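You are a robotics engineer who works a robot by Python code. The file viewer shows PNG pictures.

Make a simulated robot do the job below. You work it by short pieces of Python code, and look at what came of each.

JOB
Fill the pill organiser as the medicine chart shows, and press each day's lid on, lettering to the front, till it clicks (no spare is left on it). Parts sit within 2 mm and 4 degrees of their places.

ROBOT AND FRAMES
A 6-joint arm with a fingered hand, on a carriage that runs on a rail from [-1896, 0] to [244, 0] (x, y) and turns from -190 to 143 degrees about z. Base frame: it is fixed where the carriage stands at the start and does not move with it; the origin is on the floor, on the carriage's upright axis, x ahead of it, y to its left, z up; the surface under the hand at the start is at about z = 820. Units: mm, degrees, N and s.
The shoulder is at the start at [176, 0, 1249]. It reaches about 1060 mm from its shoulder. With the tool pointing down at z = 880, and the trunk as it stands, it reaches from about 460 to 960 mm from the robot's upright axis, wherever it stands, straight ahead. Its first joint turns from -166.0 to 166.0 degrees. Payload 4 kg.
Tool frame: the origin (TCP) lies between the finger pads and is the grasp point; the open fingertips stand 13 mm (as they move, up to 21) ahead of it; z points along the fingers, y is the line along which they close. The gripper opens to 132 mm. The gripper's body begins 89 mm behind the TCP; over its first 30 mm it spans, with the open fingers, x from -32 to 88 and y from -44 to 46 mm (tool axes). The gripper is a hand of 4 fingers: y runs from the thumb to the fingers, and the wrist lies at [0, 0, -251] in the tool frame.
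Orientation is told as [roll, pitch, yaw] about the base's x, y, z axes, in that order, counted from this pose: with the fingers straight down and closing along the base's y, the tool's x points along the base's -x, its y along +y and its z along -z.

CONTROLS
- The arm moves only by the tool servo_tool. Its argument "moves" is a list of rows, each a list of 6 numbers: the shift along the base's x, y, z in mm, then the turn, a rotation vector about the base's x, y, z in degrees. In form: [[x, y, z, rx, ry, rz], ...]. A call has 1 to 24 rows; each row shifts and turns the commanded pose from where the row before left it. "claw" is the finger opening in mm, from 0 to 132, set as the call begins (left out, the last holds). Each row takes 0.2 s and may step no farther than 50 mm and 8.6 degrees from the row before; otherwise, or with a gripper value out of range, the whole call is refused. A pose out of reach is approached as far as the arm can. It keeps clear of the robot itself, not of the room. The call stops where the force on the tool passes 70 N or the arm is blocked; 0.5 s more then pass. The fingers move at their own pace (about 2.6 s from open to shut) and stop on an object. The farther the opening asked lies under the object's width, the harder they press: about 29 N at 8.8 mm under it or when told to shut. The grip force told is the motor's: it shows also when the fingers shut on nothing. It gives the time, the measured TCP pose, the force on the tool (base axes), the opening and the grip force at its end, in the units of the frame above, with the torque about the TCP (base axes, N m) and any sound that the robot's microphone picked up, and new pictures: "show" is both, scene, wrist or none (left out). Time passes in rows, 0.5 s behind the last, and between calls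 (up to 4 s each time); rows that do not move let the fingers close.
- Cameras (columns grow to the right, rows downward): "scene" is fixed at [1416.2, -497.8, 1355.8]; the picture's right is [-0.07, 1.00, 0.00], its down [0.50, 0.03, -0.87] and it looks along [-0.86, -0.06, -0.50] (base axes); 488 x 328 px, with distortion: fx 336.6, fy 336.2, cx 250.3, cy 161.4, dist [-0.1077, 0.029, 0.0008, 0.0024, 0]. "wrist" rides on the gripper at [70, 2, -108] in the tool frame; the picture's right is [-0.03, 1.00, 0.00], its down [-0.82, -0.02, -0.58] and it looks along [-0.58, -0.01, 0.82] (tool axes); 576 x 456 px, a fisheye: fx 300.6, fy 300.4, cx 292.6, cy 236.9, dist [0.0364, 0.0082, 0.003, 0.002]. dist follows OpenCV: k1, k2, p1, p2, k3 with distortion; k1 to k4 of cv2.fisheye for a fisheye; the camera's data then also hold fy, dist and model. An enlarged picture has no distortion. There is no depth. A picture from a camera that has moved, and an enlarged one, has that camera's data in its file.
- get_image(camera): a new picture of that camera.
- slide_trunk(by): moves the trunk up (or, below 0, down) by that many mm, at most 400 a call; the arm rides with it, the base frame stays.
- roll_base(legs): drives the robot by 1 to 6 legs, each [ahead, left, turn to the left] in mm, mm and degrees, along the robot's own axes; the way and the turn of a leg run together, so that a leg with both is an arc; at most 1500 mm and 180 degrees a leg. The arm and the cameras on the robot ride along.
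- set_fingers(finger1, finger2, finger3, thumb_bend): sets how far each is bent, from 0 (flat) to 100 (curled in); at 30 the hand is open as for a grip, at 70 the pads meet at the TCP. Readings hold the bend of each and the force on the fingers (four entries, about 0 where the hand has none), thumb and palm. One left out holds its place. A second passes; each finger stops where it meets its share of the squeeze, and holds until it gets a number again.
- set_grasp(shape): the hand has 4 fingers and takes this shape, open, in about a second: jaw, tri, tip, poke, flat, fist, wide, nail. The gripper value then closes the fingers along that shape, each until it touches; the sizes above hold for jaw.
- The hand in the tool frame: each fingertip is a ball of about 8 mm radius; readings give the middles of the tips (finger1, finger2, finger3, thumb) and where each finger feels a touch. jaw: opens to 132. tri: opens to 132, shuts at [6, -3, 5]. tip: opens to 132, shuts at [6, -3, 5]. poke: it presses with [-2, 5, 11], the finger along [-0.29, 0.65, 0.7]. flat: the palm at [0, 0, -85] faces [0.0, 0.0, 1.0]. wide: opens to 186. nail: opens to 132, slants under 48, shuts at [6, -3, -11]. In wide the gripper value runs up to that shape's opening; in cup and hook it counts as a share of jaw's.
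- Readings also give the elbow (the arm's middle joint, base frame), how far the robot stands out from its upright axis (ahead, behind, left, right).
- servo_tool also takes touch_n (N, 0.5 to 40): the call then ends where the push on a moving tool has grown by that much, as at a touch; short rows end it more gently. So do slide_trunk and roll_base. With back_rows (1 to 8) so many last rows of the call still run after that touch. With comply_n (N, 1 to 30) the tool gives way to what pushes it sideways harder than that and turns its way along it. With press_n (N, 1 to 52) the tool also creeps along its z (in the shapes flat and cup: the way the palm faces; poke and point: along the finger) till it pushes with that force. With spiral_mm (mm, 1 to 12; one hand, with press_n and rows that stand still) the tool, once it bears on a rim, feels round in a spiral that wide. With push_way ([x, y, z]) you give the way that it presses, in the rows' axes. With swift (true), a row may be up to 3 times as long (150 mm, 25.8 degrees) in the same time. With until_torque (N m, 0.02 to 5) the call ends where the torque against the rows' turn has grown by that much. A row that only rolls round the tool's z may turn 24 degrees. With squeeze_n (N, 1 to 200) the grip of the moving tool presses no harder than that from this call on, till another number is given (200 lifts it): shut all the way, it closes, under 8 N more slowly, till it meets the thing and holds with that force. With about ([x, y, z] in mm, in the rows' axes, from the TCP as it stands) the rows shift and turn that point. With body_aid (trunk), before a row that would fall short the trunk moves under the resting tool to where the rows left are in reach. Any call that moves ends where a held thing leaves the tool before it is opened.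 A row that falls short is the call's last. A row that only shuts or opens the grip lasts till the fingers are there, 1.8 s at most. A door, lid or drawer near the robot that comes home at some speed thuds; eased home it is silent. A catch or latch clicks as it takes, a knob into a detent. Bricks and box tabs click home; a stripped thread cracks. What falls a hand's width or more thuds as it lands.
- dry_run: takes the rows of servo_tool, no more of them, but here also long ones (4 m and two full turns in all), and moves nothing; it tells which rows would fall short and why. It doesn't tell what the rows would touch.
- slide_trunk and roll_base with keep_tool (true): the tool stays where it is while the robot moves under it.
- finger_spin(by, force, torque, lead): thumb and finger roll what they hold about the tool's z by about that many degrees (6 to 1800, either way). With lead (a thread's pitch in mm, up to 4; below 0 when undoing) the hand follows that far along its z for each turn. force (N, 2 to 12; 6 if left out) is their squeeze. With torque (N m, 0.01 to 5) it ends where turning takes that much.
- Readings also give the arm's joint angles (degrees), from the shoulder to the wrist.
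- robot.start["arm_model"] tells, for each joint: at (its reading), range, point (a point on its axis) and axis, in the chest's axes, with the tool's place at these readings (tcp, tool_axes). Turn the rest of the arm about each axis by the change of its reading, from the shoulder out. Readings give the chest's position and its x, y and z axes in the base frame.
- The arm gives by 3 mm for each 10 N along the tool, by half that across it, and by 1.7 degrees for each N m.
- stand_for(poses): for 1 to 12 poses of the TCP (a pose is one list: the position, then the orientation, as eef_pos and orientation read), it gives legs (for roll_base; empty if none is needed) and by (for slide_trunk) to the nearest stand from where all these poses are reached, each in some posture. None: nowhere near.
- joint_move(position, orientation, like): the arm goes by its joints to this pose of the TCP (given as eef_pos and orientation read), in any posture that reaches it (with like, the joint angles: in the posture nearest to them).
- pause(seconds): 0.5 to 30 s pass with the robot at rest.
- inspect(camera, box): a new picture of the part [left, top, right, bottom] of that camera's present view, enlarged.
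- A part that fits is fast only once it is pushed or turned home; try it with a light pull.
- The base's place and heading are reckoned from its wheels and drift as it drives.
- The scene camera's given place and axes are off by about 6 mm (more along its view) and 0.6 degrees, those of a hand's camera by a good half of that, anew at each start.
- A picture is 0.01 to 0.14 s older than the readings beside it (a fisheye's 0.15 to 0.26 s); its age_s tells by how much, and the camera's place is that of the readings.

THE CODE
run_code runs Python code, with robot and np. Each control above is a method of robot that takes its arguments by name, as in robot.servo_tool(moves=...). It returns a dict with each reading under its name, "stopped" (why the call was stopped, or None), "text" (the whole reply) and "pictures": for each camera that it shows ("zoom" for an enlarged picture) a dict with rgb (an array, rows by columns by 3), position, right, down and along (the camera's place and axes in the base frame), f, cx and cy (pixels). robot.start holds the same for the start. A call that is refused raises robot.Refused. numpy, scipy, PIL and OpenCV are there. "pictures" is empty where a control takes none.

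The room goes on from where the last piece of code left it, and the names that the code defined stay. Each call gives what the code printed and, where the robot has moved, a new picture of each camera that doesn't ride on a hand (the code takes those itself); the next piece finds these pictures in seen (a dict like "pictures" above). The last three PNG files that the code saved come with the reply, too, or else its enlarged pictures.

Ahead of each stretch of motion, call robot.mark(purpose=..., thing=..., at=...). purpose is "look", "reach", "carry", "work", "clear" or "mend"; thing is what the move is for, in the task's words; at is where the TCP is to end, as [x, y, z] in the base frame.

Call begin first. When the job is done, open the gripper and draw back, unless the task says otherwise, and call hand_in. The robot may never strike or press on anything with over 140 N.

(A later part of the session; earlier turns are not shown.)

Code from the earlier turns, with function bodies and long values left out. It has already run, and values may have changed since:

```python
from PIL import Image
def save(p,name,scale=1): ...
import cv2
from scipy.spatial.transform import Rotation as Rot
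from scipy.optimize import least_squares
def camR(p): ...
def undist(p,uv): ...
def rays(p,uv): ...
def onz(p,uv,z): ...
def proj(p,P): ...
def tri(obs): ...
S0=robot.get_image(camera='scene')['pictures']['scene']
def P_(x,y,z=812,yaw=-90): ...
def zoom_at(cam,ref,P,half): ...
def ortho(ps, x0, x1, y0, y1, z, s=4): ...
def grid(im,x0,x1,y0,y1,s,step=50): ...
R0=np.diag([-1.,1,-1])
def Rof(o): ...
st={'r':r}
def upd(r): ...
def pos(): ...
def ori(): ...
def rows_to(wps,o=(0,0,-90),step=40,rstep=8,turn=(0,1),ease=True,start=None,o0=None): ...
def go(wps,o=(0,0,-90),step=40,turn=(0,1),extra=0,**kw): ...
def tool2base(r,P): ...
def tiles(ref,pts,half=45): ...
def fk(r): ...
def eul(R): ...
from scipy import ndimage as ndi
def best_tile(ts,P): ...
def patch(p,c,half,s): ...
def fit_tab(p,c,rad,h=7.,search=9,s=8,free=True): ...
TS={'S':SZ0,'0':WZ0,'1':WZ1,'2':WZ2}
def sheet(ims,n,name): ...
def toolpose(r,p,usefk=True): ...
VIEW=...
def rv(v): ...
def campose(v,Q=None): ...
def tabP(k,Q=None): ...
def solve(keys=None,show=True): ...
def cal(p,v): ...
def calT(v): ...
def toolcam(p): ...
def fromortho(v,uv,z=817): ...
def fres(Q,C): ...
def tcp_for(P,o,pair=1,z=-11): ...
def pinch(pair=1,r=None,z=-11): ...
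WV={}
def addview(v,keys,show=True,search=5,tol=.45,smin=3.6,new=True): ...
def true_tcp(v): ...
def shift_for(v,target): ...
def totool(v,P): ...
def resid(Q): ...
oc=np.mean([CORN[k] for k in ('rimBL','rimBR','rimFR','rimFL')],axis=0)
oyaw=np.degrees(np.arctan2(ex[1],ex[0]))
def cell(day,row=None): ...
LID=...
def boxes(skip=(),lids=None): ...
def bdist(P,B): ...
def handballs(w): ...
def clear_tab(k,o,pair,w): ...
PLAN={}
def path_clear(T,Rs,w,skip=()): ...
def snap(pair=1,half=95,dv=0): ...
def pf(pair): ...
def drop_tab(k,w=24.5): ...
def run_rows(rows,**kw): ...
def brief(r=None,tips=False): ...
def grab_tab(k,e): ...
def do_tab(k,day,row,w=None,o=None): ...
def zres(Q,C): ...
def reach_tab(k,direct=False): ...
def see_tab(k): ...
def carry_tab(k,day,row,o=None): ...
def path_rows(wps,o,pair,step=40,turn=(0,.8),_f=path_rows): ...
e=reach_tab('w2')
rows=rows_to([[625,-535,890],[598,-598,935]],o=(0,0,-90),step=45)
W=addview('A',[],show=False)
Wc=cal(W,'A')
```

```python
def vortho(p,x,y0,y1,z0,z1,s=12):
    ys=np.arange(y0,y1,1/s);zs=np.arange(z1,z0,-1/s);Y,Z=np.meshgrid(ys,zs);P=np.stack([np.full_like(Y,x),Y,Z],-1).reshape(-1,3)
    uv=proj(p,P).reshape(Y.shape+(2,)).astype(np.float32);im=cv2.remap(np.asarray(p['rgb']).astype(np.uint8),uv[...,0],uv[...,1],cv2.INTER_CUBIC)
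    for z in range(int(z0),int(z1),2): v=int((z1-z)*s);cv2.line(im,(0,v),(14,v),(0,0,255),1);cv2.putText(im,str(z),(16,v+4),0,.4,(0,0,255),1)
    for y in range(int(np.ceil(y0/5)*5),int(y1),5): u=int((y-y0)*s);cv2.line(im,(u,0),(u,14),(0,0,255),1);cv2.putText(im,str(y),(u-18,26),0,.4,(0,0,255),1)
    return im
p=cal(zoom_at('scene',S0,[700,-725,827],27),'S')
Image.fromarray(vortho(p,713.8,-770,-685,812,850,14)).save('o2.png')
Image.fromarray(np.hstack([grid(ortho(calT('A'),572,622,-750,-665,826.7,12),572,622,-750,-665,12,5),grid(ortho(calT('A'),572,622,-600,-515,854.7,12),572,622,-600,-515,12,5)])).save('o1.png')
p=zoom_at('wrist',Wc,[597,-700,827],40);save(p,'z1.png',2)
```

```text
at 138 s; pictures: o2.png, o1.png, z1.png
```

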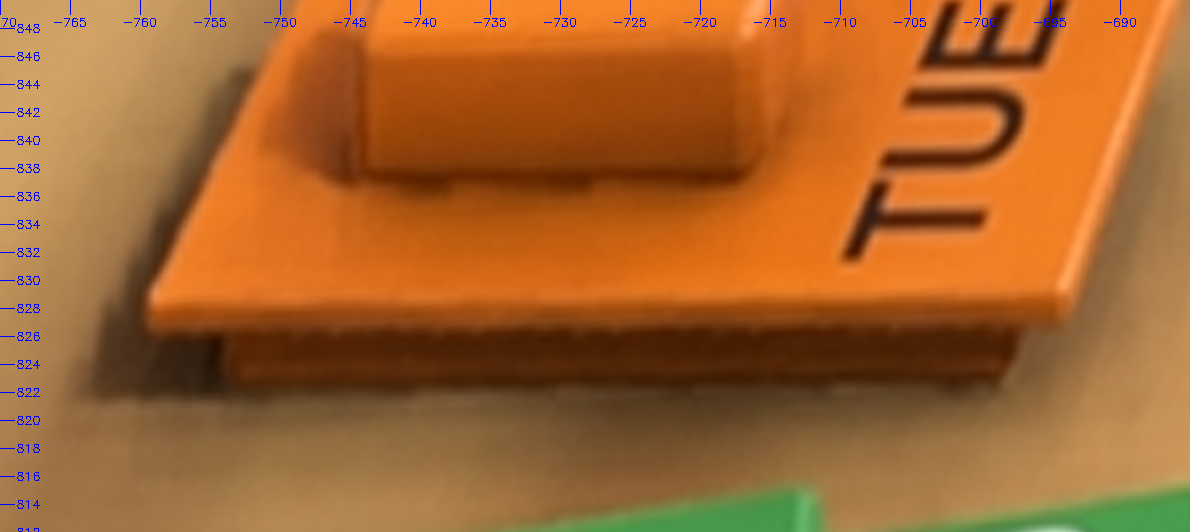

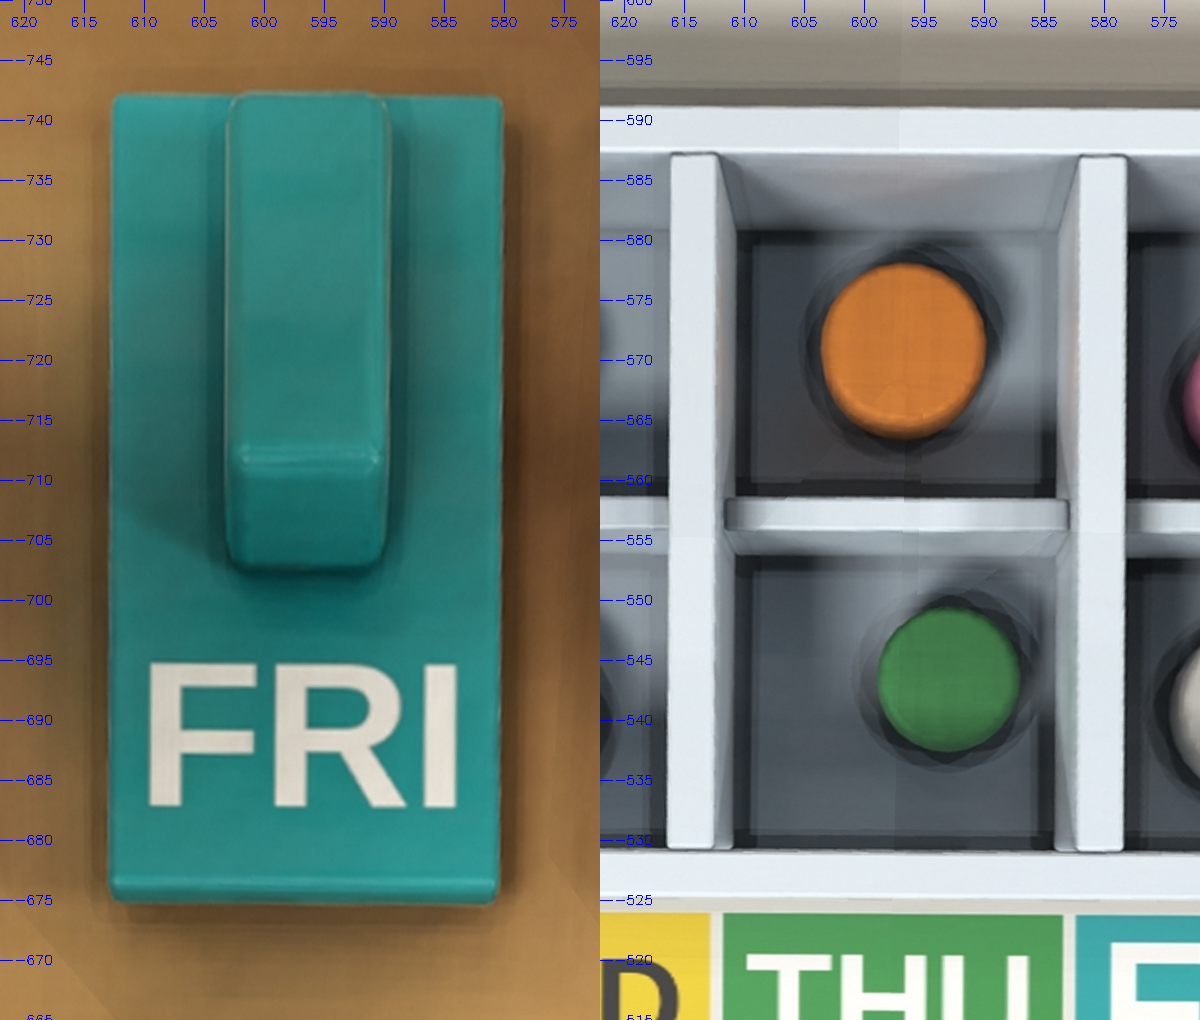

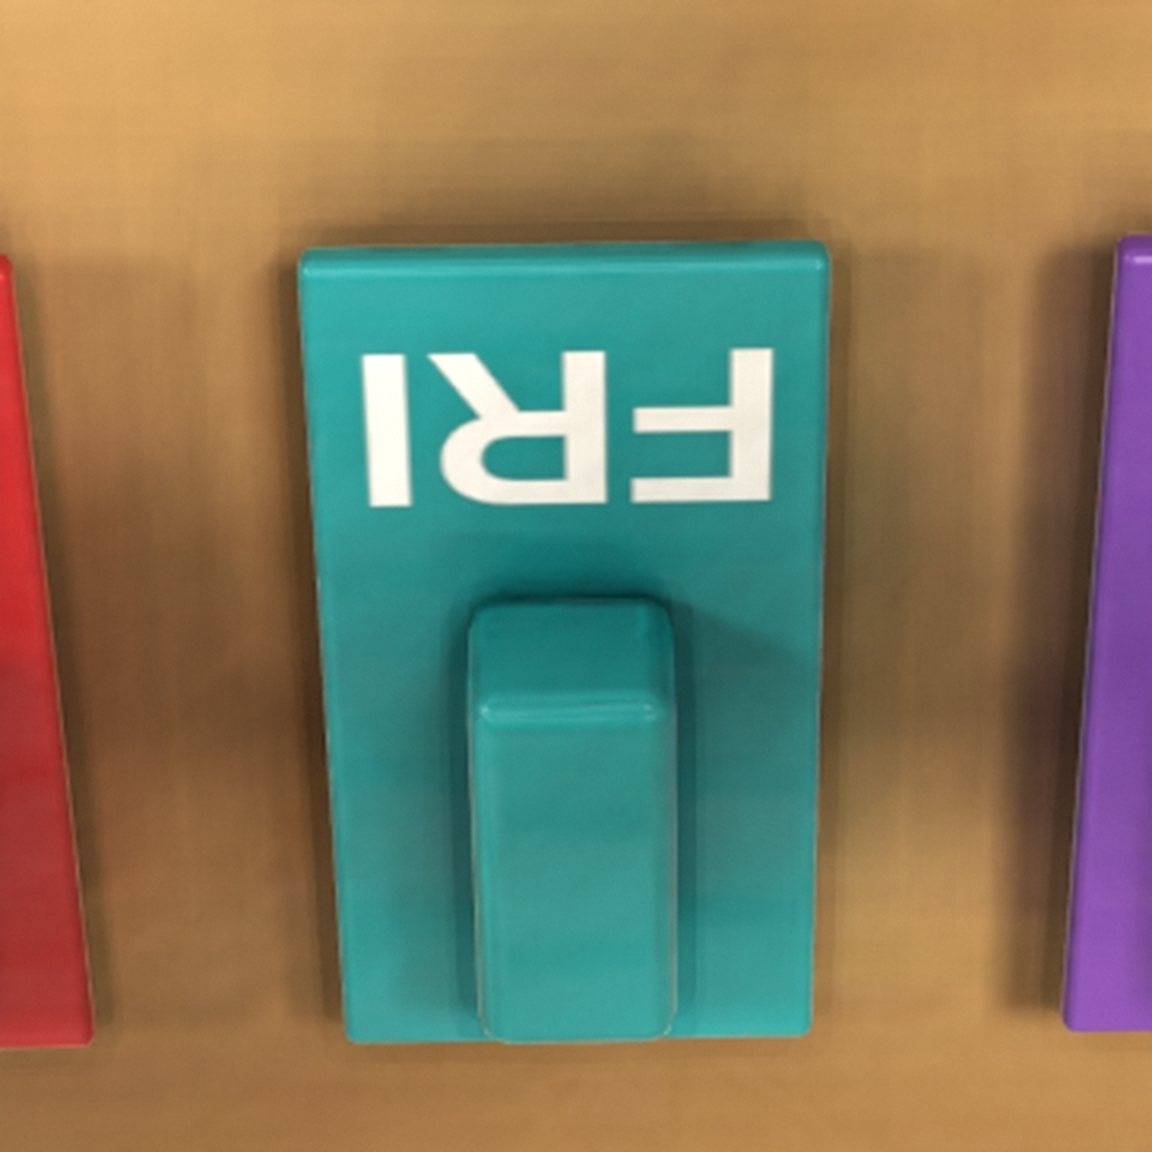

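```python
LW,LL,LT,HOFF,HL=16.2,33.,2.,-8.3,14.9
def labimg(p):
    if '_lab' not in p:
        p['_lab']=cv2.GaussianBlur(cv2.cvtColor(np.clip(np.asarray(p['rgb']).astype(np.float32)/255,0,1),cv2.COLOR_RGB2LAB),(0,0),.8)
    return p['_lab']
def blueish(l): return (l[...,2]<-9)&(l[...,2]>-34)&(l[...,1]<3)&(l[...,1]>-14)
def edge_pts(ts,A,B,n,rng,kind,step=2.):
    # returns list of (camera place, ray, point) for edge points found across the segment A-B
    A,B,n=map(np.asarray,(A,B,n));K=max(2,int(np.linalg.norm(B-A)/step));u=(B-A)/np.linalg.norm(B-A);out=[]
    s=np.arange(-rng-.4,rng+.41,.05)
    for t in (np.arange(K)+.5)/K:
        C=A+(B-A)*t;p,m=best_tile(ts,C)
        if p is None or m<14: continue
        Q=C+s[:,None,None]*n+np.array([-.6,-.3,0,.3,.6])[None,:,None]*u
        uv=proj(p,Q.reshape(-1,3));L=labimg(p)
        pr=np.stack([ndi.map_coordinates(L[...,i],[uv[:,1],uv[:,0]],order=1,mode='nearest') for i in range(3)],-1).reshape(len(s),5,3).mean(1)
        d=pr[8:]-pr[:-8];ss=s[4:-4]
        if kind=='lid': g=np.sqrt(.15*d[:,0]**2+d[:,1]**2+d[:,2]**2)
        else: g=-d[:,0]
        i=g.argmax()
        if g[i]<3 or i<3 or i>len(g)-4: continue
        if blueish(pr[[max(0,i-8),min(len(pr)-1,i+18)]]).any() and kind!='lid': continue
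        if kind=='lid' and blueish(pr[min(len(pr)-1,i+18)]): continue
        w=np.clip(g[max(0,i-6):i+7]-.6*g[i],0,None);e=(ss[max(0,i-6):i+7]*w).sum()/w.sum()
        X=C+e*n;dd=X-p['position'];out.append((np.array(p['position']),dd/np.linalg.norm(dd),X))
    return out
def pose_RT(x): return Rot.from_euler('xyz',x[3:6],degrees=True).as_matrix(),np.asarray(x[:3])
def fit_model(ts,segf,x0,sig,kind,rngs=(3,1.2,.7),show=None):
    x=np.array(x0,float);x0=x.copy();cam=np.array(ts[0]['position'])
    for rng in rngs:
        R,t=pose_RT(x);M=[]
        for A,B,n in segf(R.T@(cam-t)):
            A,B=np.array(A,float),np.array(B,float)
            for o_,d_,X in edge_pts(ts,t+R@A,t+R@B,R@np.array(n,float),rng,kind): M.append((o_,d_,A,(B-A)/np.linalg.norm(B-A),X))
        O,D,AA,U,XX=[np.array([m[i] for m in M]) for i in range(5)]
        def f(y):
            R,t=pose_RT(y);N=np.cross(D,U@R.T);N/=np.linalg.norm(N,axis=1)[:,None]
            return np.r_[((t+AA@R.T-O)*N).sum(1)/.12,(y-x0)/sig]
        s=least_squares(f,x,loss='cauchy' if rng<2 else 'soft_l1');x=s.x
    r_=s.fun[:-6]*.12;inl=np.abs(r_)<.25
    sd=np.sqrt(np.diag(np.linalg.pinv(s.jac.T@s.jac)))
    if show is not None:
        R,t=pose_RT(x)
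        for p,im in show:
            for X,ok in zip(XX,inl): cv2.circle(im,tuple(np.round(proj(p,X)[0]*16).astype(int).tolist()),20,(0,255,0) if ok else (255,0,0),-1,cv2.LINE_AA,4)
    return x,dict(n=len(r_),inl=int(inl.sum()),rms=round(float(np.sqrt(np.mean(r_[inl]**2))),3),sd=sd)
def lid_segs(y0=-LL+1.5,back=True):
    def f(c):
        S=[]
        for sg in (1,-1):
            z=-LT+.15 if c[0]*sg>LW else -.15
            S.append(((sg*LW,y0,z),(sg*LW,LL-1.5,z),(sg,0,0)))
        S.append(((-LW+1.5,LL,-LT+.15 if c[1]>LL else -.15),(LW-1.5,LL,-LT+.15 if c[1]>LL else -.15),(0,1,0)))
        if back: S+=[((-LW+1.5,-LL,-.15),(-8,-LL,-.15),(0,-1,0)),((8,-LL,-.15),(LW-1.5,-LL,-.15),(0,-1,0))]
        return S
    return f
def org_segs(c,days=range(7)):
    S=[]
    for i in days:
        x=(3-i)*34.
        for sg in (1,-1): S.append(((x+sg*15,-26,0),(x+sg*15,26,0),(-sg,0,0)))
        S.append(((x-13,29,0),(x+13,29,0),(0,-1,0)));S.append(((x-13,-29,0),(x+13,-29,0),(0,1,0)))
    return S
ORG=np.r_[oc,0,0,oyaw];ORG[2]=854.7
for v in 'A2':
    x,info=fit_model(calT(v),org_segs,ORG,np.array([3,3,3,.2,.2,1]),'rim',rngs=(1.8,1,.6));print(v,x,info)
LP={}
for d in LID:
    for v in 'A10':
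        try:
            x,info=fit_model(calT(v),lid_segs(),[LID[d][0],LID[d][1],827.7,0,0,LID[d][2]],np.array([3,3,.05,.01,.01,2]),'lid');print(d,v,x,info['n'],info['inl'],info['rms']);LP[d,v]=x
        except Exception as ex: print(d,v,ex)
```

```text
A [ 597.3  -558.08  855.05   -0.14   -0.12   -0.25] {'n': 526, 'inl': 522, 'rms': 0.081, 'sd': array([0.02, 0.01, 0.02, 0.08, 0.02, 0.01])}
2 [ 597.26 -558.44  855.02   -0.19    0.09   -0.18] {'n': 534, 'inl': 534, 'rms': 0.077, 'sd': array([0.06, 0.01, 0.1 , 0.07, 0.03, 0.01])}
WED A [ 447.69 -701.02  827.7    -0.     -0.      3.28] 17 14 0.106
WED 1 [ 448.34 -702.28  827.7    -0.      0.      7.39] 12 10 0.105
WED 0 [ 446.56 -701.96  827.7     0.     -0.      4.46] 59 52 0.056
SAT A [ 496.64 -707.73  827.69    0.      0.     -0.38] 60 59 0.049
SAT 1 [ 496.91 -708.15  827.69    0.      0.     -0.26] 58 48 0.039
SAT 0 [ 494.89 -708.25  827.7     0.      0.     -0.2 ] 46 45 0.072
MON A [ 546.39 -708.54  827.02   -0.     -0.     -0.32] 82 82 0.039
MON 1 [ 552.21 -716.3   817.27    0.      0.     -0.16] 76 74 0.055
MON 0 [ 546.71 -708.39  827.7    -0.     -0.     -0.01] 41 41 0.062
FRI A [ 596.59 -707.93  828.21    0.      0.     -0.29] 82 82 0.035
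FRI 1 [ 596.   -709.15  827.7    -0.     -4.51   -0.23] 65 65 0.042
FRI 0 [ 598.36 -708.45  827.69    0.      0.     -0.16] 66 65 0.094
SUN A [ 646.85 -709.08  827.1    -0.      0.     -0.26] 82 82 0.041
SUN 1 [ 646.62 -708.66  827.69    0.      0.     -0.22] 47 42 0.063
SUN 0 [ 648.58 -708.77  827.7     0.     -0.     -0.02] 58 45 0.089
TUE A [ 696.6  -727.63  827.7    -0.     -0.      0.53] 60 58 0.035
TUE 1 [ 696.73 -727.46  827.7    -0.     -0.      1.21] 54 49 0.111
TUE 0 [ 698.59 -727.49  827.69    0.     -0.      0.62] 51 46 0.101
THU A [ 754.06 -707.61  827.7    -0.      0.     15.34] 12 6 0.091
THU 1 [ 753.46 -708.1   827.7     0.      0.     10.51] 38 25 0.112
THU 0 [ 754.57 -707.64  827.7     0.     -0.     12.53] 52 44 0.053
at 138 s; pictures: none, as the robot has not moved
```

```python
def fit_model(ts,segf,x0,sig,kind,rngs=(3,1.2,.7),show=None):
    x=np.array(x0,float);x0=x.copy();cam=np.array(ts[0]['position'])
    for rng in rngs:
        R,t=pose_RT(x);M=[]
        for A,B,n in segf(R.T@(cam-t)):
            A,B=np.array(A,float),np.array(B,float)
            for o_,d_,X in edge_pts(ts,t+R@A,t+R@B,R@np.array(n,float),rng,kind,step=1.5): M.append((o_,d_,A,(B-A)/np.linalg.norm(B-A),X))
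        O,D,AA,U,XX=[np.array([m[i] for m in M]) for i in range(5)]
        def raw(y):
            R,t=pose_RT(y);N=np.cross(D,U@R.T);N/=np.linalg.norm(N,axis=1)[:,None]
            return ((t+AA@R.T-O)*N).sum(1)
        for c in (rng,rng/2,rng/4,max(.15,rng/6)):
            w=1/np.sqrt(1+(raw(x)/c)**2)
            s=least_squares(lambda y:np.r_[w*raw(y)/.25,(y-x0)/sig],x);x=s.x
    r_=raw(x);inl=np.abs(r_)<.25
    sd=np.sqrt(np.diag(np.linalg.pinv(s.jac.T@s.jac)))
    if show is not None:
        for p,im in show:
            for X,ok in zip(XX,inl): cv2.circle(im,tuple(np.round(proj(p,X)[0]*16).astype(int).tolist()),20,(0,255,0) if ok else (255,0,0),-1,cv2.LINE_AA,4)
    return x,dict(n=len(r_),inl=int(inl.sum()),rms=round(float(np.sqrt(np.mean(r_[inl]**2))),3),sd=sd)
LID.update(WED=[446.6,-701.8,4.4],SAT=[496.6,-708.0,-.3],MON=[546.6,-708.3,-.25],FRI=[596.6,-708.5,-.25],SUN=[646.7,-708.7,-.25],TUE=[696.7,-727.5,.55],THU=[753.2,-707.6,12.5])
ORG=np.array([597.3,-558.2,855.,0,0,-.22]);oc=ORG[:3].copy();oyaw=ORG[5]
def handle(x,y,a): return np.array([x,y])+rv([0,0,a])[:2,:2]@[0,HOFF]
h=handle(*LID['MON']);o=(0,0,-90+LID['MON'][2])
robot.mark(purpose='reach',thing='MON lid',at=[h[0],h[1],841])
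rows=rows_to([[h[0]+8,h[1]+20,892],[h[0],h[1],875],[h[0],h[1],858]],o=o,step=17);print(len(rows))
run_rows(rows+[[0]*6]*2,claw=19,squeeze_n=200);brief(tips=True)
W=addview('B',[],show=False);save(W,'w.png',2)
Wc=cal(W,'B');TS['B']=[zoom_at('wrist',Wc,[LID['MON'][0],LID['MON'][1]+8,827.7],90)];ts=calT('B');im=np.array(ts[0]['rgb']).astype(np.uint8)
x,info=fit_model(ts,lid_segs(12,False),[*LID['MON'][:2],827.7,0,0,LID['MON'][2]],np.array([3,3,1,.1,.1,1]),'lid',show=[(ts[0],im)]);print(x,info)
Image.fromarray(im).resize((1152,1152),Image.LANCZOS).save('z1.png')
p=zoom_at('scene',S0,[547,-716,870],27);save(p,'z2.png',2)
```

```text
11
t 140.6 pos [547.5, -716.9, 857.5] ori [-0.3, -0.2, -90.3] F [-0.8, 0.0, -0.3] open 18.2 ff [0.0, 0.0, 0.0, 0.0, 0.0] stop None
  tips [[17.9, 15.8, 5.0], [-17.2, 15.7, 5.2], [-17.9, -15.4, 5.1], [18.0, -17.8, 4.7]] j [56.9, 28.0, 0.0, 99.4, -0.4, 52.4, -86.5]
  >> mean force: [0.46, 0.05, -0.14]
[ 548.26 -708.36  826.78   -0.     -0.     -0.28] {'n': 45, 'inl': 45, 'rms': 0.017, 'sd': array([0.12, 0.1 , 0.39, 0.1 , 0.1 , 0.3 ])}
at 141 s; pictures: scene, w.png, z1.png, z2.png
```

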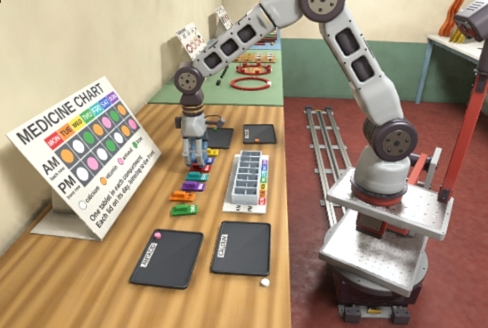

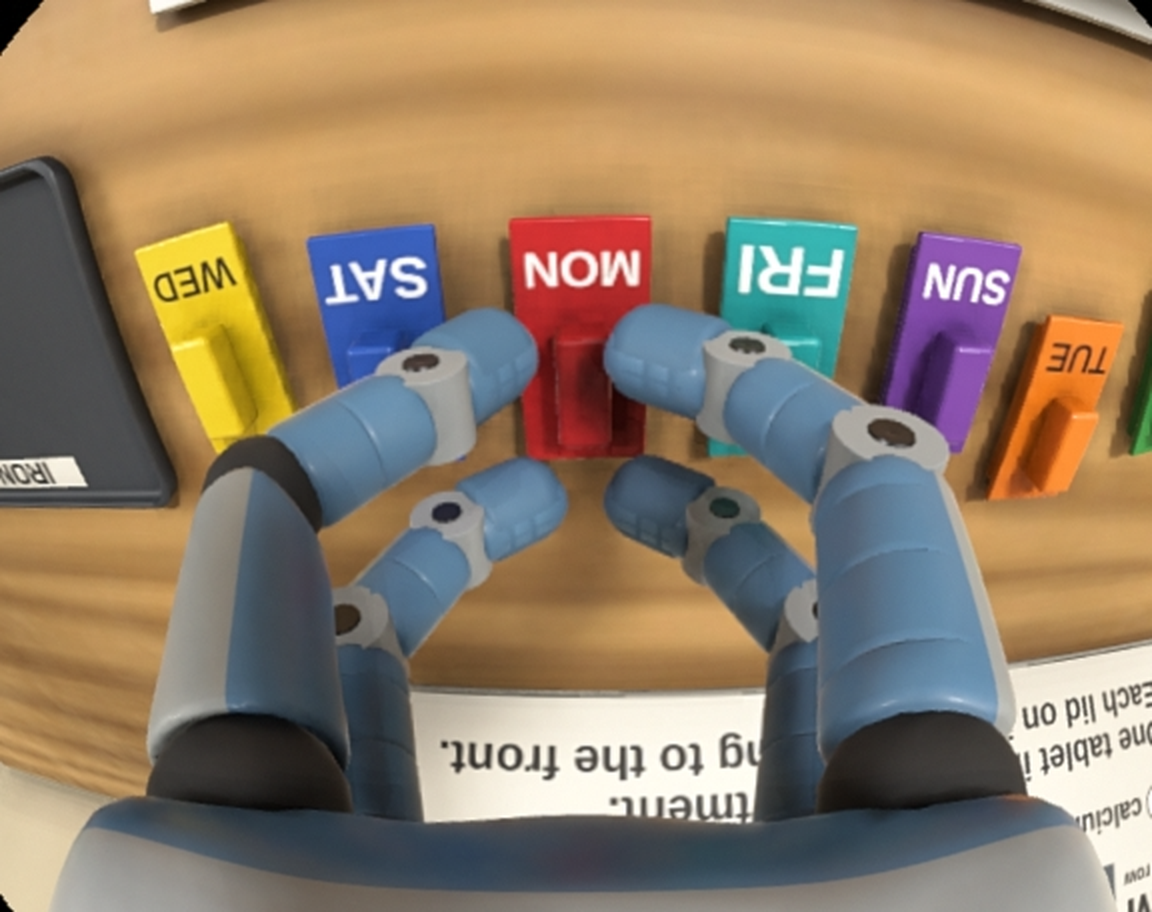

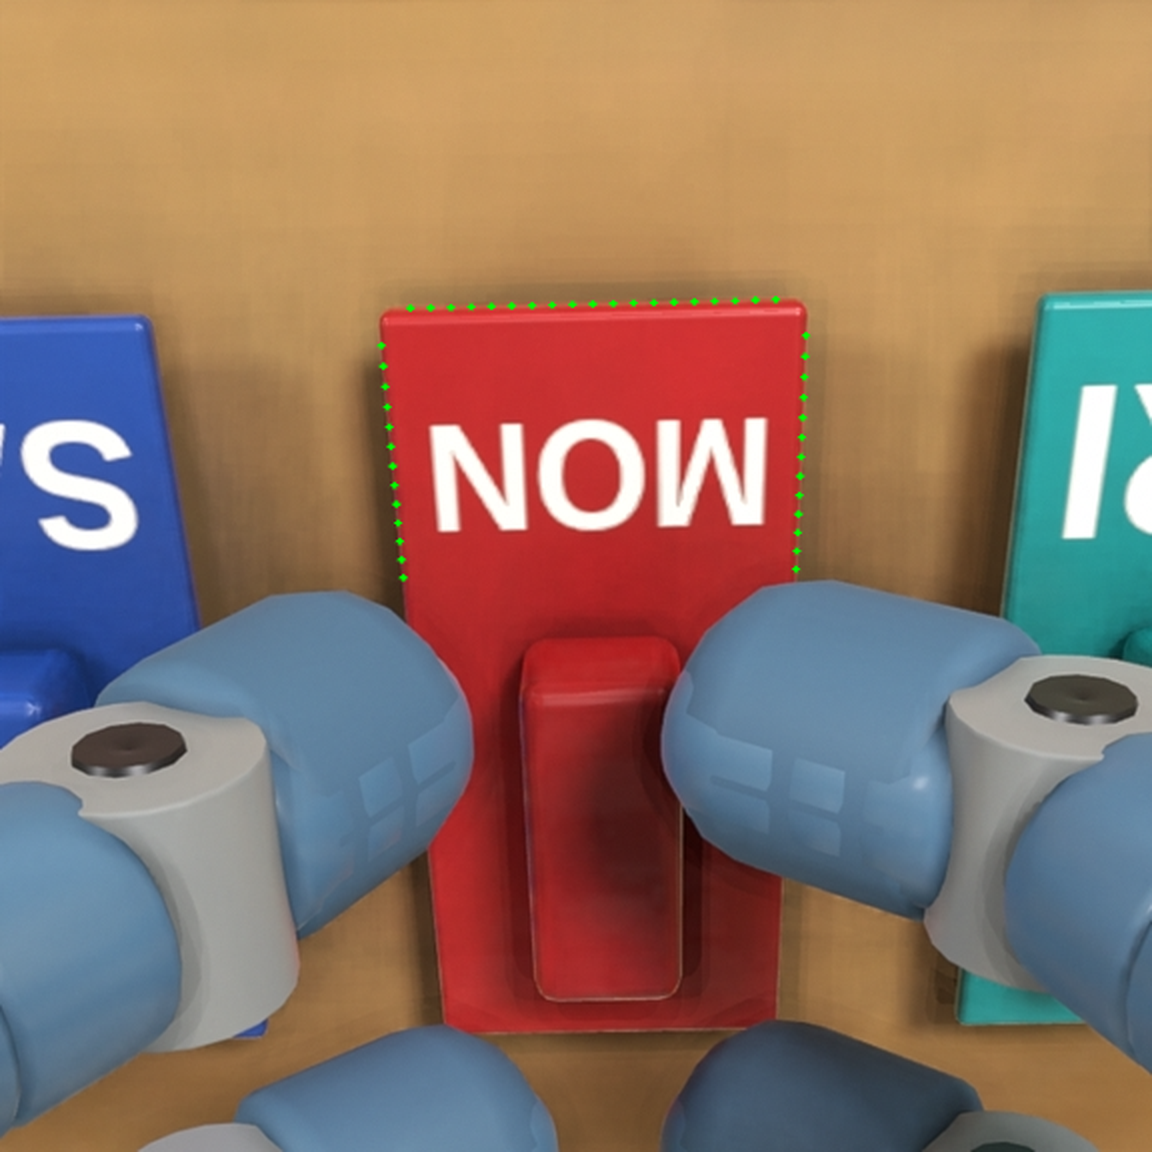

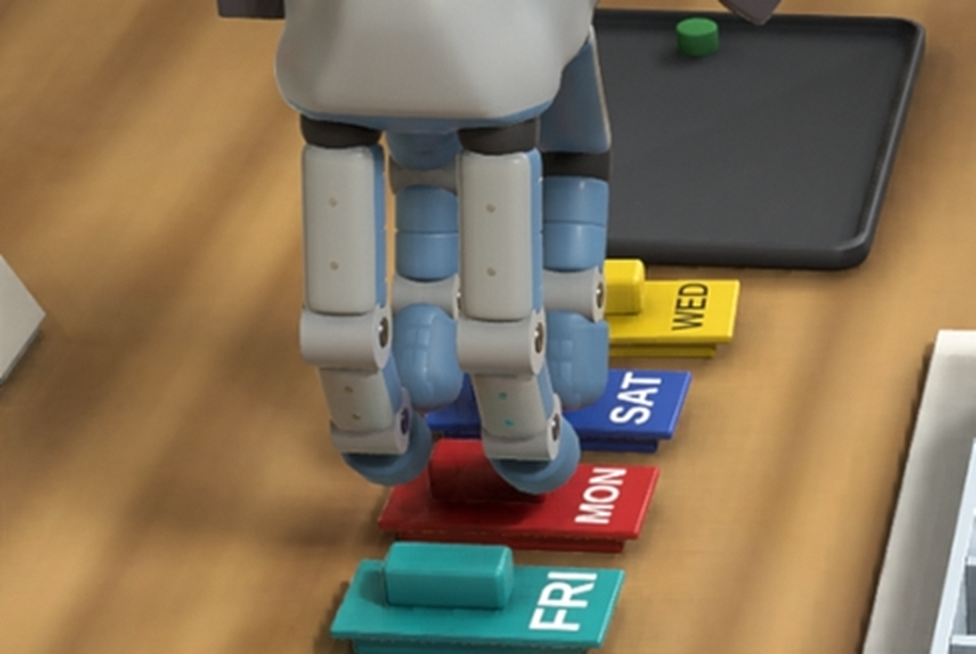

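```python
p=ts[0];zl=x[2]
print('base front',onz(p,[[300,318.5]],zl)-x[:3],'lid back',onz(p,[[300,515.5]],zl)-x[:3])
for hh in (9,10,11): print(hh,onz(p,[[300,346],[300,499],[261.5,352],[340.5,400]],zl+hh)-x[:3])
q=toolcam(WV['B'])
for nme,uv,xx in [('DIP r',(745,345),27),('PIP r',(892,433),28),('DIP l',(420,362),27),('DIP fr',(724,508),-9),('DIP fl',(446,511),-9)]:
    d=rays(q,np.array(uv)/2)[0];o_=q['position'];print(nme,o_+d*(xx-o_[0])/d[0])
print(VIEW['B'][0],pos(),fk(st['r'])[0])
```

```text
base front [[0.03 7.29 0.  ]] lid back [[ -1.13 -32.69   0.  ]]
9 [[  0.02   6.17   9.  ]
 [ -0.83 -23.02   9.  ]
 [ -6.21   5.32   9.  ]
 [  6.5   -3.55   9.  ]]
10 [[  0.04   6.59  10.  ]
 [ -0.81 -22.37  10.  ]
 [ -6.14   5.75  10.  ]
 [  6.47  -3.05  10.  ]]
11 [[  0.05   7.01  11.  ]
 [ -0.79 -21.73  11.  ]
 [ -6.08   6.17  11.  ]
 [  6.43  -2.55  11.  ]]
DIP r [ 27.    29.24 -10.56]
PIP r [ 28.    42.95 -42.11]
DIP l [ 27.   -27.16 -14.72]
DIP fr [ -9.    29.04 -11.28]
DIP fl [ -9.   -28.86 -10.37]
[ 547.9  -716.71  857.47] [ 547.5 -716.9  857.5] [ 548.08 -716.5   857.55]
at 141 s; pictures: none, as the robot has not moved
```

```python
HOFF=-7.6
h=handle(x[0],x[1],x[5]);d=np.r_[h,842.5]-VIEW['B'][0];print(d)
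tg=pos()+d
run_rows(rows_to([tg],o=(0,0,-90+x[5]),step=10))
upd(robot.servo_tool(moves=[[0]*6]*3,press_n=2.5));brief(tips=True)
st['vis']=[];snap(1,110,10)
upd(robot.servo_tool(moves=[[0]*6]*3,claw=0,squeeze_n=12,press_n=2.5));brief(tips=True);print(st['r']['grip_force'],st['r']['moment'])
p=robot.inspect(camera='wrist',box=[190,100,390,300])['pictures']['zoom'];save(p,'z1.png',2)
p=zoom_at('scene',S0,[547,-716,850],27);save(p,'z2.png',2)
```

```text
[  0.33   0.75 -14.97]
t 142.0 pos [547.4, -715.0, 843.8] ori [0.1, -0.3, -90.4] F [-1.2, 0.0, 2.9] open 18.7 ff [0.0, 0.0, 2.7, 0.1, 0.0] stop None
  tips [[17.5, 16.7, 6.3], [-17.7, 17.0, 5.3], [-17.9, -18.7, 4.5], [18.4, -17.6, 5.2]] j [57.1, 28.9, 0.0, 100.5, 0.1, 50.4, -86.9]
  >> mean force: [-0.65, 0.01, 2.19]
  >> touch: [-, -, [-16.9, -17.0, 13.8], -]
t 143.4 pos [547.8, -714.9, 843.3] ori [0.2, -0.1, -90.4] F [0.9, -0.4, 1.9] open 7.6 ff [5.1, 5.9, 4.4, 0.1, 7.1] stop None
  tips [[17.6, 4.7, 2.7], [-18.0, 7.4, 2.9], [-17.8, -7.0, 3.3], [17.9, -8.4, 4.2]] j [57.1, 29.0, 0.0, 100.4, 0.2, 50.5, -87.0]
  >> mean force: [0.22, 0.13, 2.37]
  >> touch: [[16.0, 0.6, 3.2], [-14.1, 3.7, 2.6], [-16.2, -1.3, 3.0], [15.0, -7.8, 5.9]]
10.9 [0.02, -0.02, -0.02]
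at 143 s; pictures: scene, z1.png, z2.png
```

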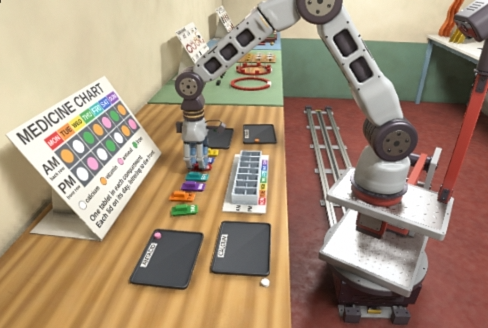

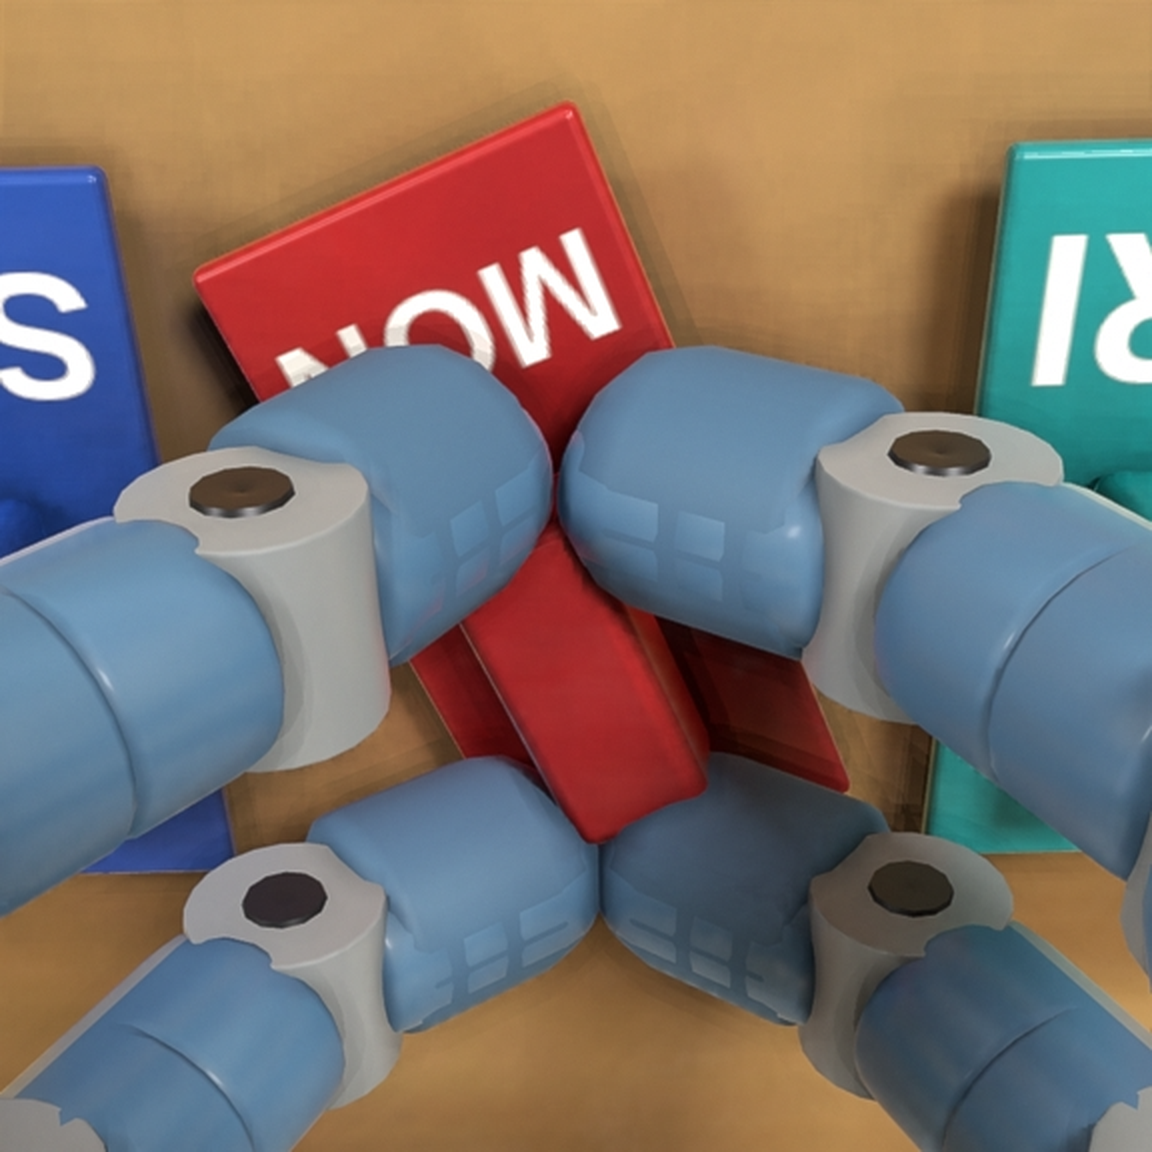

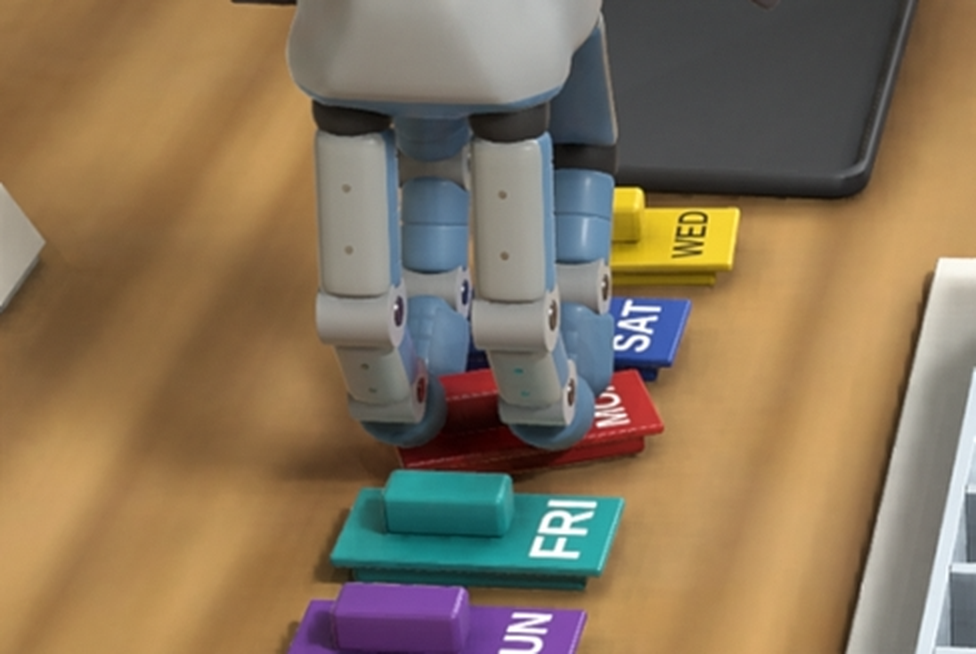

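```python
sheet(st['vis'],1,'t.png')
W=addview('C',[],show=False);Wc=cal(W,'C')
for d in ('FRI','SAT'):
    TS['C']=[zoom_at('wrist',Wc,[LID[d][0],LID[d][1]+20,827.7],60)];ts=calT('C')
    xx,info=fit_model(ts,lid_segs(14,False),[*LID[d][:2],827.2,0,0,LID[d][2]],np.array([3,3,3,.1,.1,1]),'lid');print(d,xx,info)
print(VIEW['C'][0],pos(),fk(st['r'])[0])
```

```text
FRI [ 597.23 -708.58  827.44    0.      0.     -0.35] {'n': 41, 'inl': 41, 'rms': 0.018, 'sd': array([0.22, 0.12, 0.44, 0.1 , 0.1 , 0.32])}
SAT [ 496.79 -708.13  827.11    0.     -0.     -0.27] {'n': 41, 'inl': 41, 'rms': 0.017, 'sd': array([0.23, 0.12, 0.44, 0.1 , 0.1 , 0.32])}
[ 548.24 -715.08  842.59] [ 547.8 -714.9  843.3] [ 548.13 -715.17  842.25]
at 143 s; pictures: t.png
```

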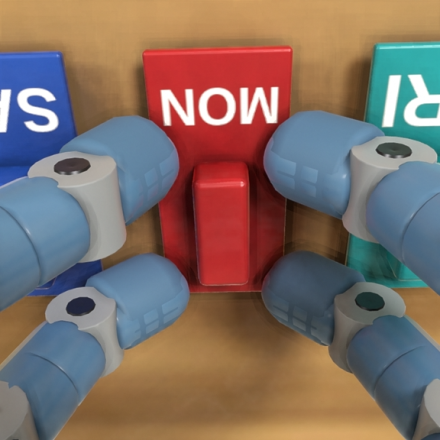

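```python
robot.mark(purpose='mend',thing='MON lid',at=[548,-722,858])
upd(robot.servo_tool(moves=[[0,0,.5,0,0,0],[0]*6,[0]*6,[0,0,2,0,0,0],[0,0,6,0,0,0],[0,0,6,0,0,0],[0]*6,[0]*6],claw=21));brief(tips=True)
W=addview('D',[],show=False);Wc=cal(W,'D')
TS['D']=[zoom_at('wrist',Wc,[546,-703,827.3],100)];ts=calT('D');save(ts[0],'z1.png',2)
Image.fromarray(grid(ortho(ts,505,590,-755,-660,827.3,10),505,590,-755,-660,10,10)).save('o1.png')
```

```text
t 145.7 pos [546.9, -716.7, 857.9] ori [0.2, -0.2, -90.4] F [0.1, 0.0, -0.9] open 21.3 ff [0.0, 0.0, 0.0, 0.0, 0.0] stop None
  tips [[18.2, 19.1, 5.2], [-17.4, 19.1, 5.5], [-17.9, -18.1, 4.7], [18.1, -18.1, 4.6]] j [57.2, 28.0, 0.0, 99.5, 0.2, 52.3, -87.1]
  >> mean force: [0.11, 0.04, 0.51]
at 146 s; pictures: scene, z1.png, o1.png
```

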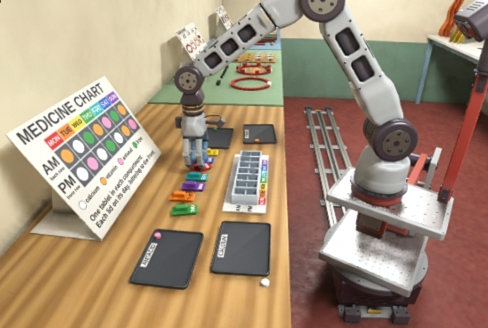

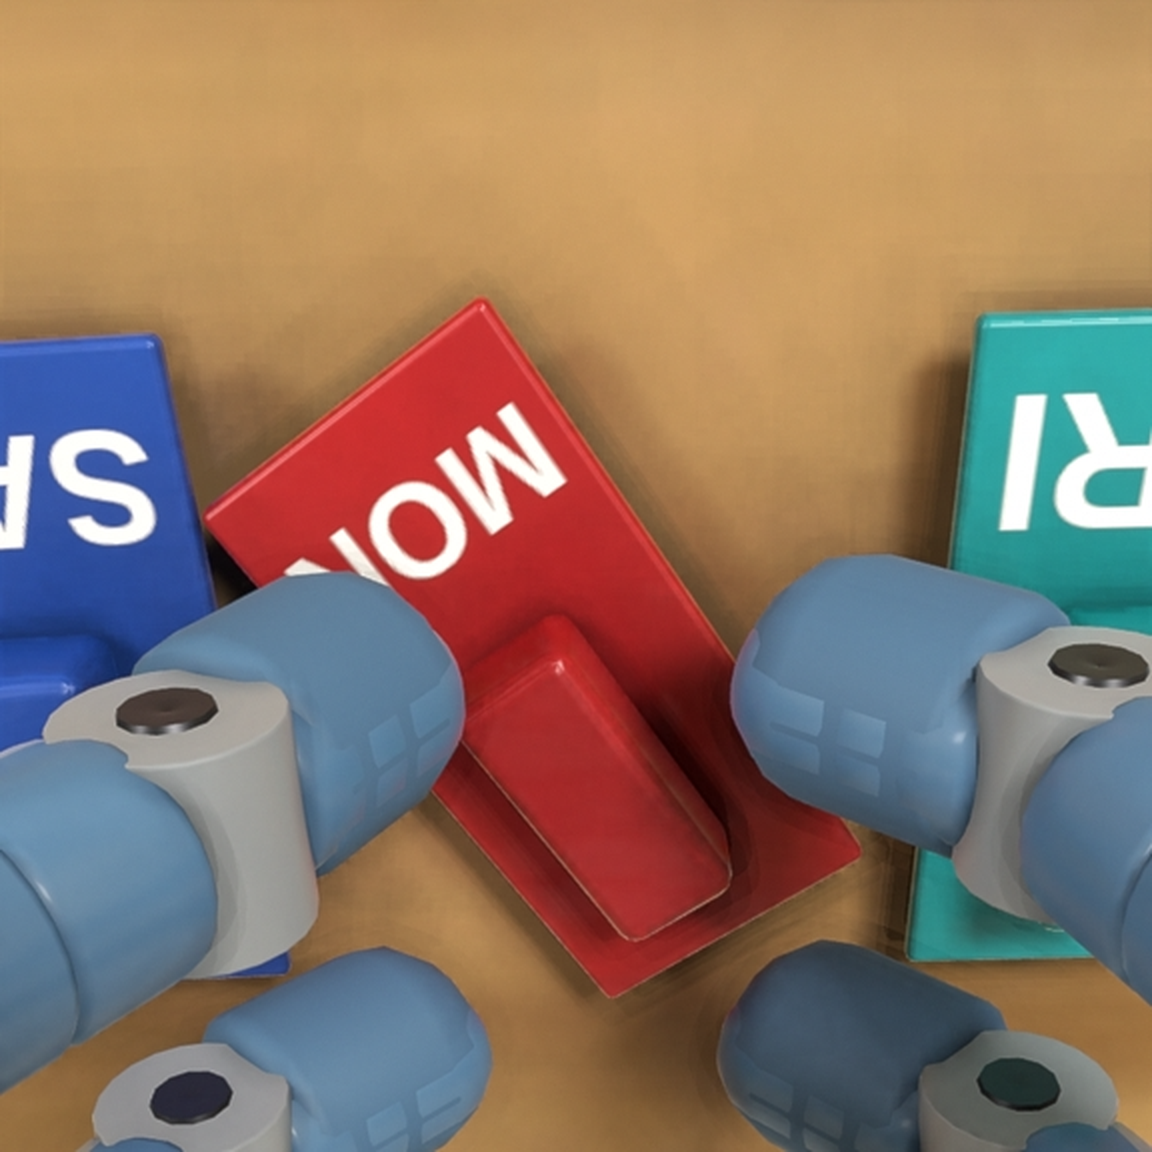

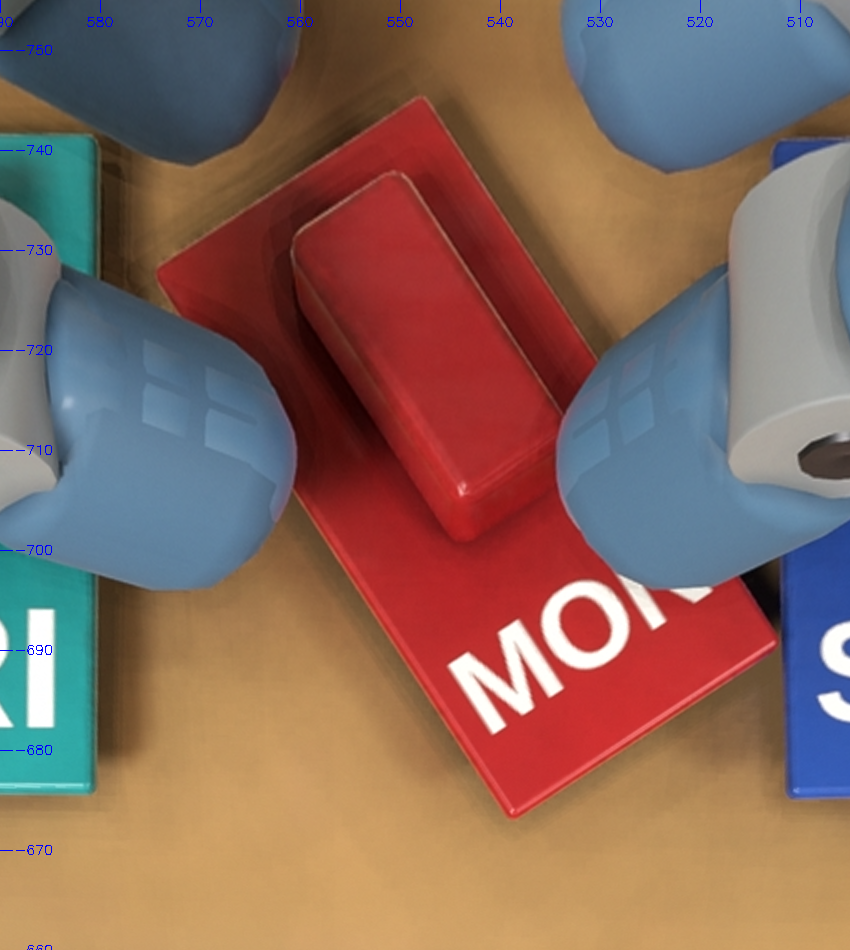

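```python
LW=16.15;ZL=827.75;GY=-3.5;TILT=-2.
x,info=fit_model(ts,lid_segs(),[543.4,-709.4,ZL,0,0,33.7],np.array([3,3,1,.1,.1,2]),'lid');print(x,info)
def lid_grip(x,zoff):
    o=(0,TILT,-90+x[5]);G=np.r_[x[:2]+rv([0,0,x[5]])[:2,:2]@[0,GY],x[2]+9+zoff]
    return G-Rof(o)@[18,0,5],o
T,o=lid_grip(x,2.);d=T-VIEW['D'][0];print(T,d)
robot.mark(purpose='mend',thing='MON lid',at=(T-[0,0,2]).tolist())
p0=pos();rows=rows_to([p0+[d[0],d[1],0]],o=o,step=8,rstep=7,ease=False)
rows+=[[0,0,d[2]*.55,0,0,0],[0,0,d[2]*.35,0,0,0],[0,0,d[2]*.1,0,0,0]]
run_rows(rows+[[0]*6]*2,claw=15.5);brief(tips=True)
def lid_in_tool(v,x):
    t,Rt=VIEW[v];R,c=pose_RT(x)
    return (c-t)@Rt,Rot.from_matrix(Rt.T@R@(rv([0,0,-90])@R0)).as_rotvec(degrees=True)
def see_lid(v,x0,sig,y0=15,save_as='z1.png',half=70):
    W=addview(v,[],show=False);Wc=cal(W,v);R,c=pose_RT(x0)
    TS[v]=[zoom_at('wrist',Wc,c+R@[0,12,0],half)];ts=calT(v);im=np.array(ts[0]['rgb']).astype(np.uint8)
    x,info=fit_model(ts,lid_segs(y0,False),x0,np.array(sig),'lid',show=[(ts[0],im)]);print(v,x,info)
    st['im']=im
    if save_as: Image.fromarray(im).resize((864,864),Image.LANCZOS).save(save_as)
    return x
x=see_lid('E',x,[3,3,2,.1,.1,2]);print(lid_in_tool('E',x),lid_grip(x,0)[0]-VIEW['E'][0])
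```

```text
[ 543.31 -709.58  826.9     0.03    0.01   33.12] {'n': 82, 'inl': 80, 'rms': 0.047, 'sd': array([0.05, 0.08, 0.22, 0.1 , 0.1 , 0.11])}
[ 554.95 -727.43  843.53] [  7.81 -10.74 -13.8 ]
t 147.8 pos [555.1, -725.3, 843.3] ori [0.0, -1.7, -56.9] F [-0.1, 0.5, 2.5] open 15.3 ff [1.7, 0.2, 0.1, 0.0, 0.0] stop None
  tips [[17.6, 15.4, 5.6], [-18.1, 16.5, 6.5], [-17.8, -15.1, 5.3], [17.6, -16.5, 5.4]] j [56.6, 29.5, 0.0, 99.3, 1.0, 49.7, -120.5]
  >> mean force: [0.22, -0.12, 1.13]
  >> touch: [[21.8, 14.0, 13.6], -, -, -]
E [ 544.01 -708.67  827.32    0.03    0.01   33.19] {'n': 40, 'inl': 40, 'rms': 0.009, 'sd': array([0.13, 0.11, 0.41, 0.1 , 0.1 , 0.33])}
(array([20.99, -0.58, 15.46]), array([-0.02,  1.7 , -0.03])) [-0.06 -0.97 -1.44]
at 148 s; pictures: scene, z1.png
```

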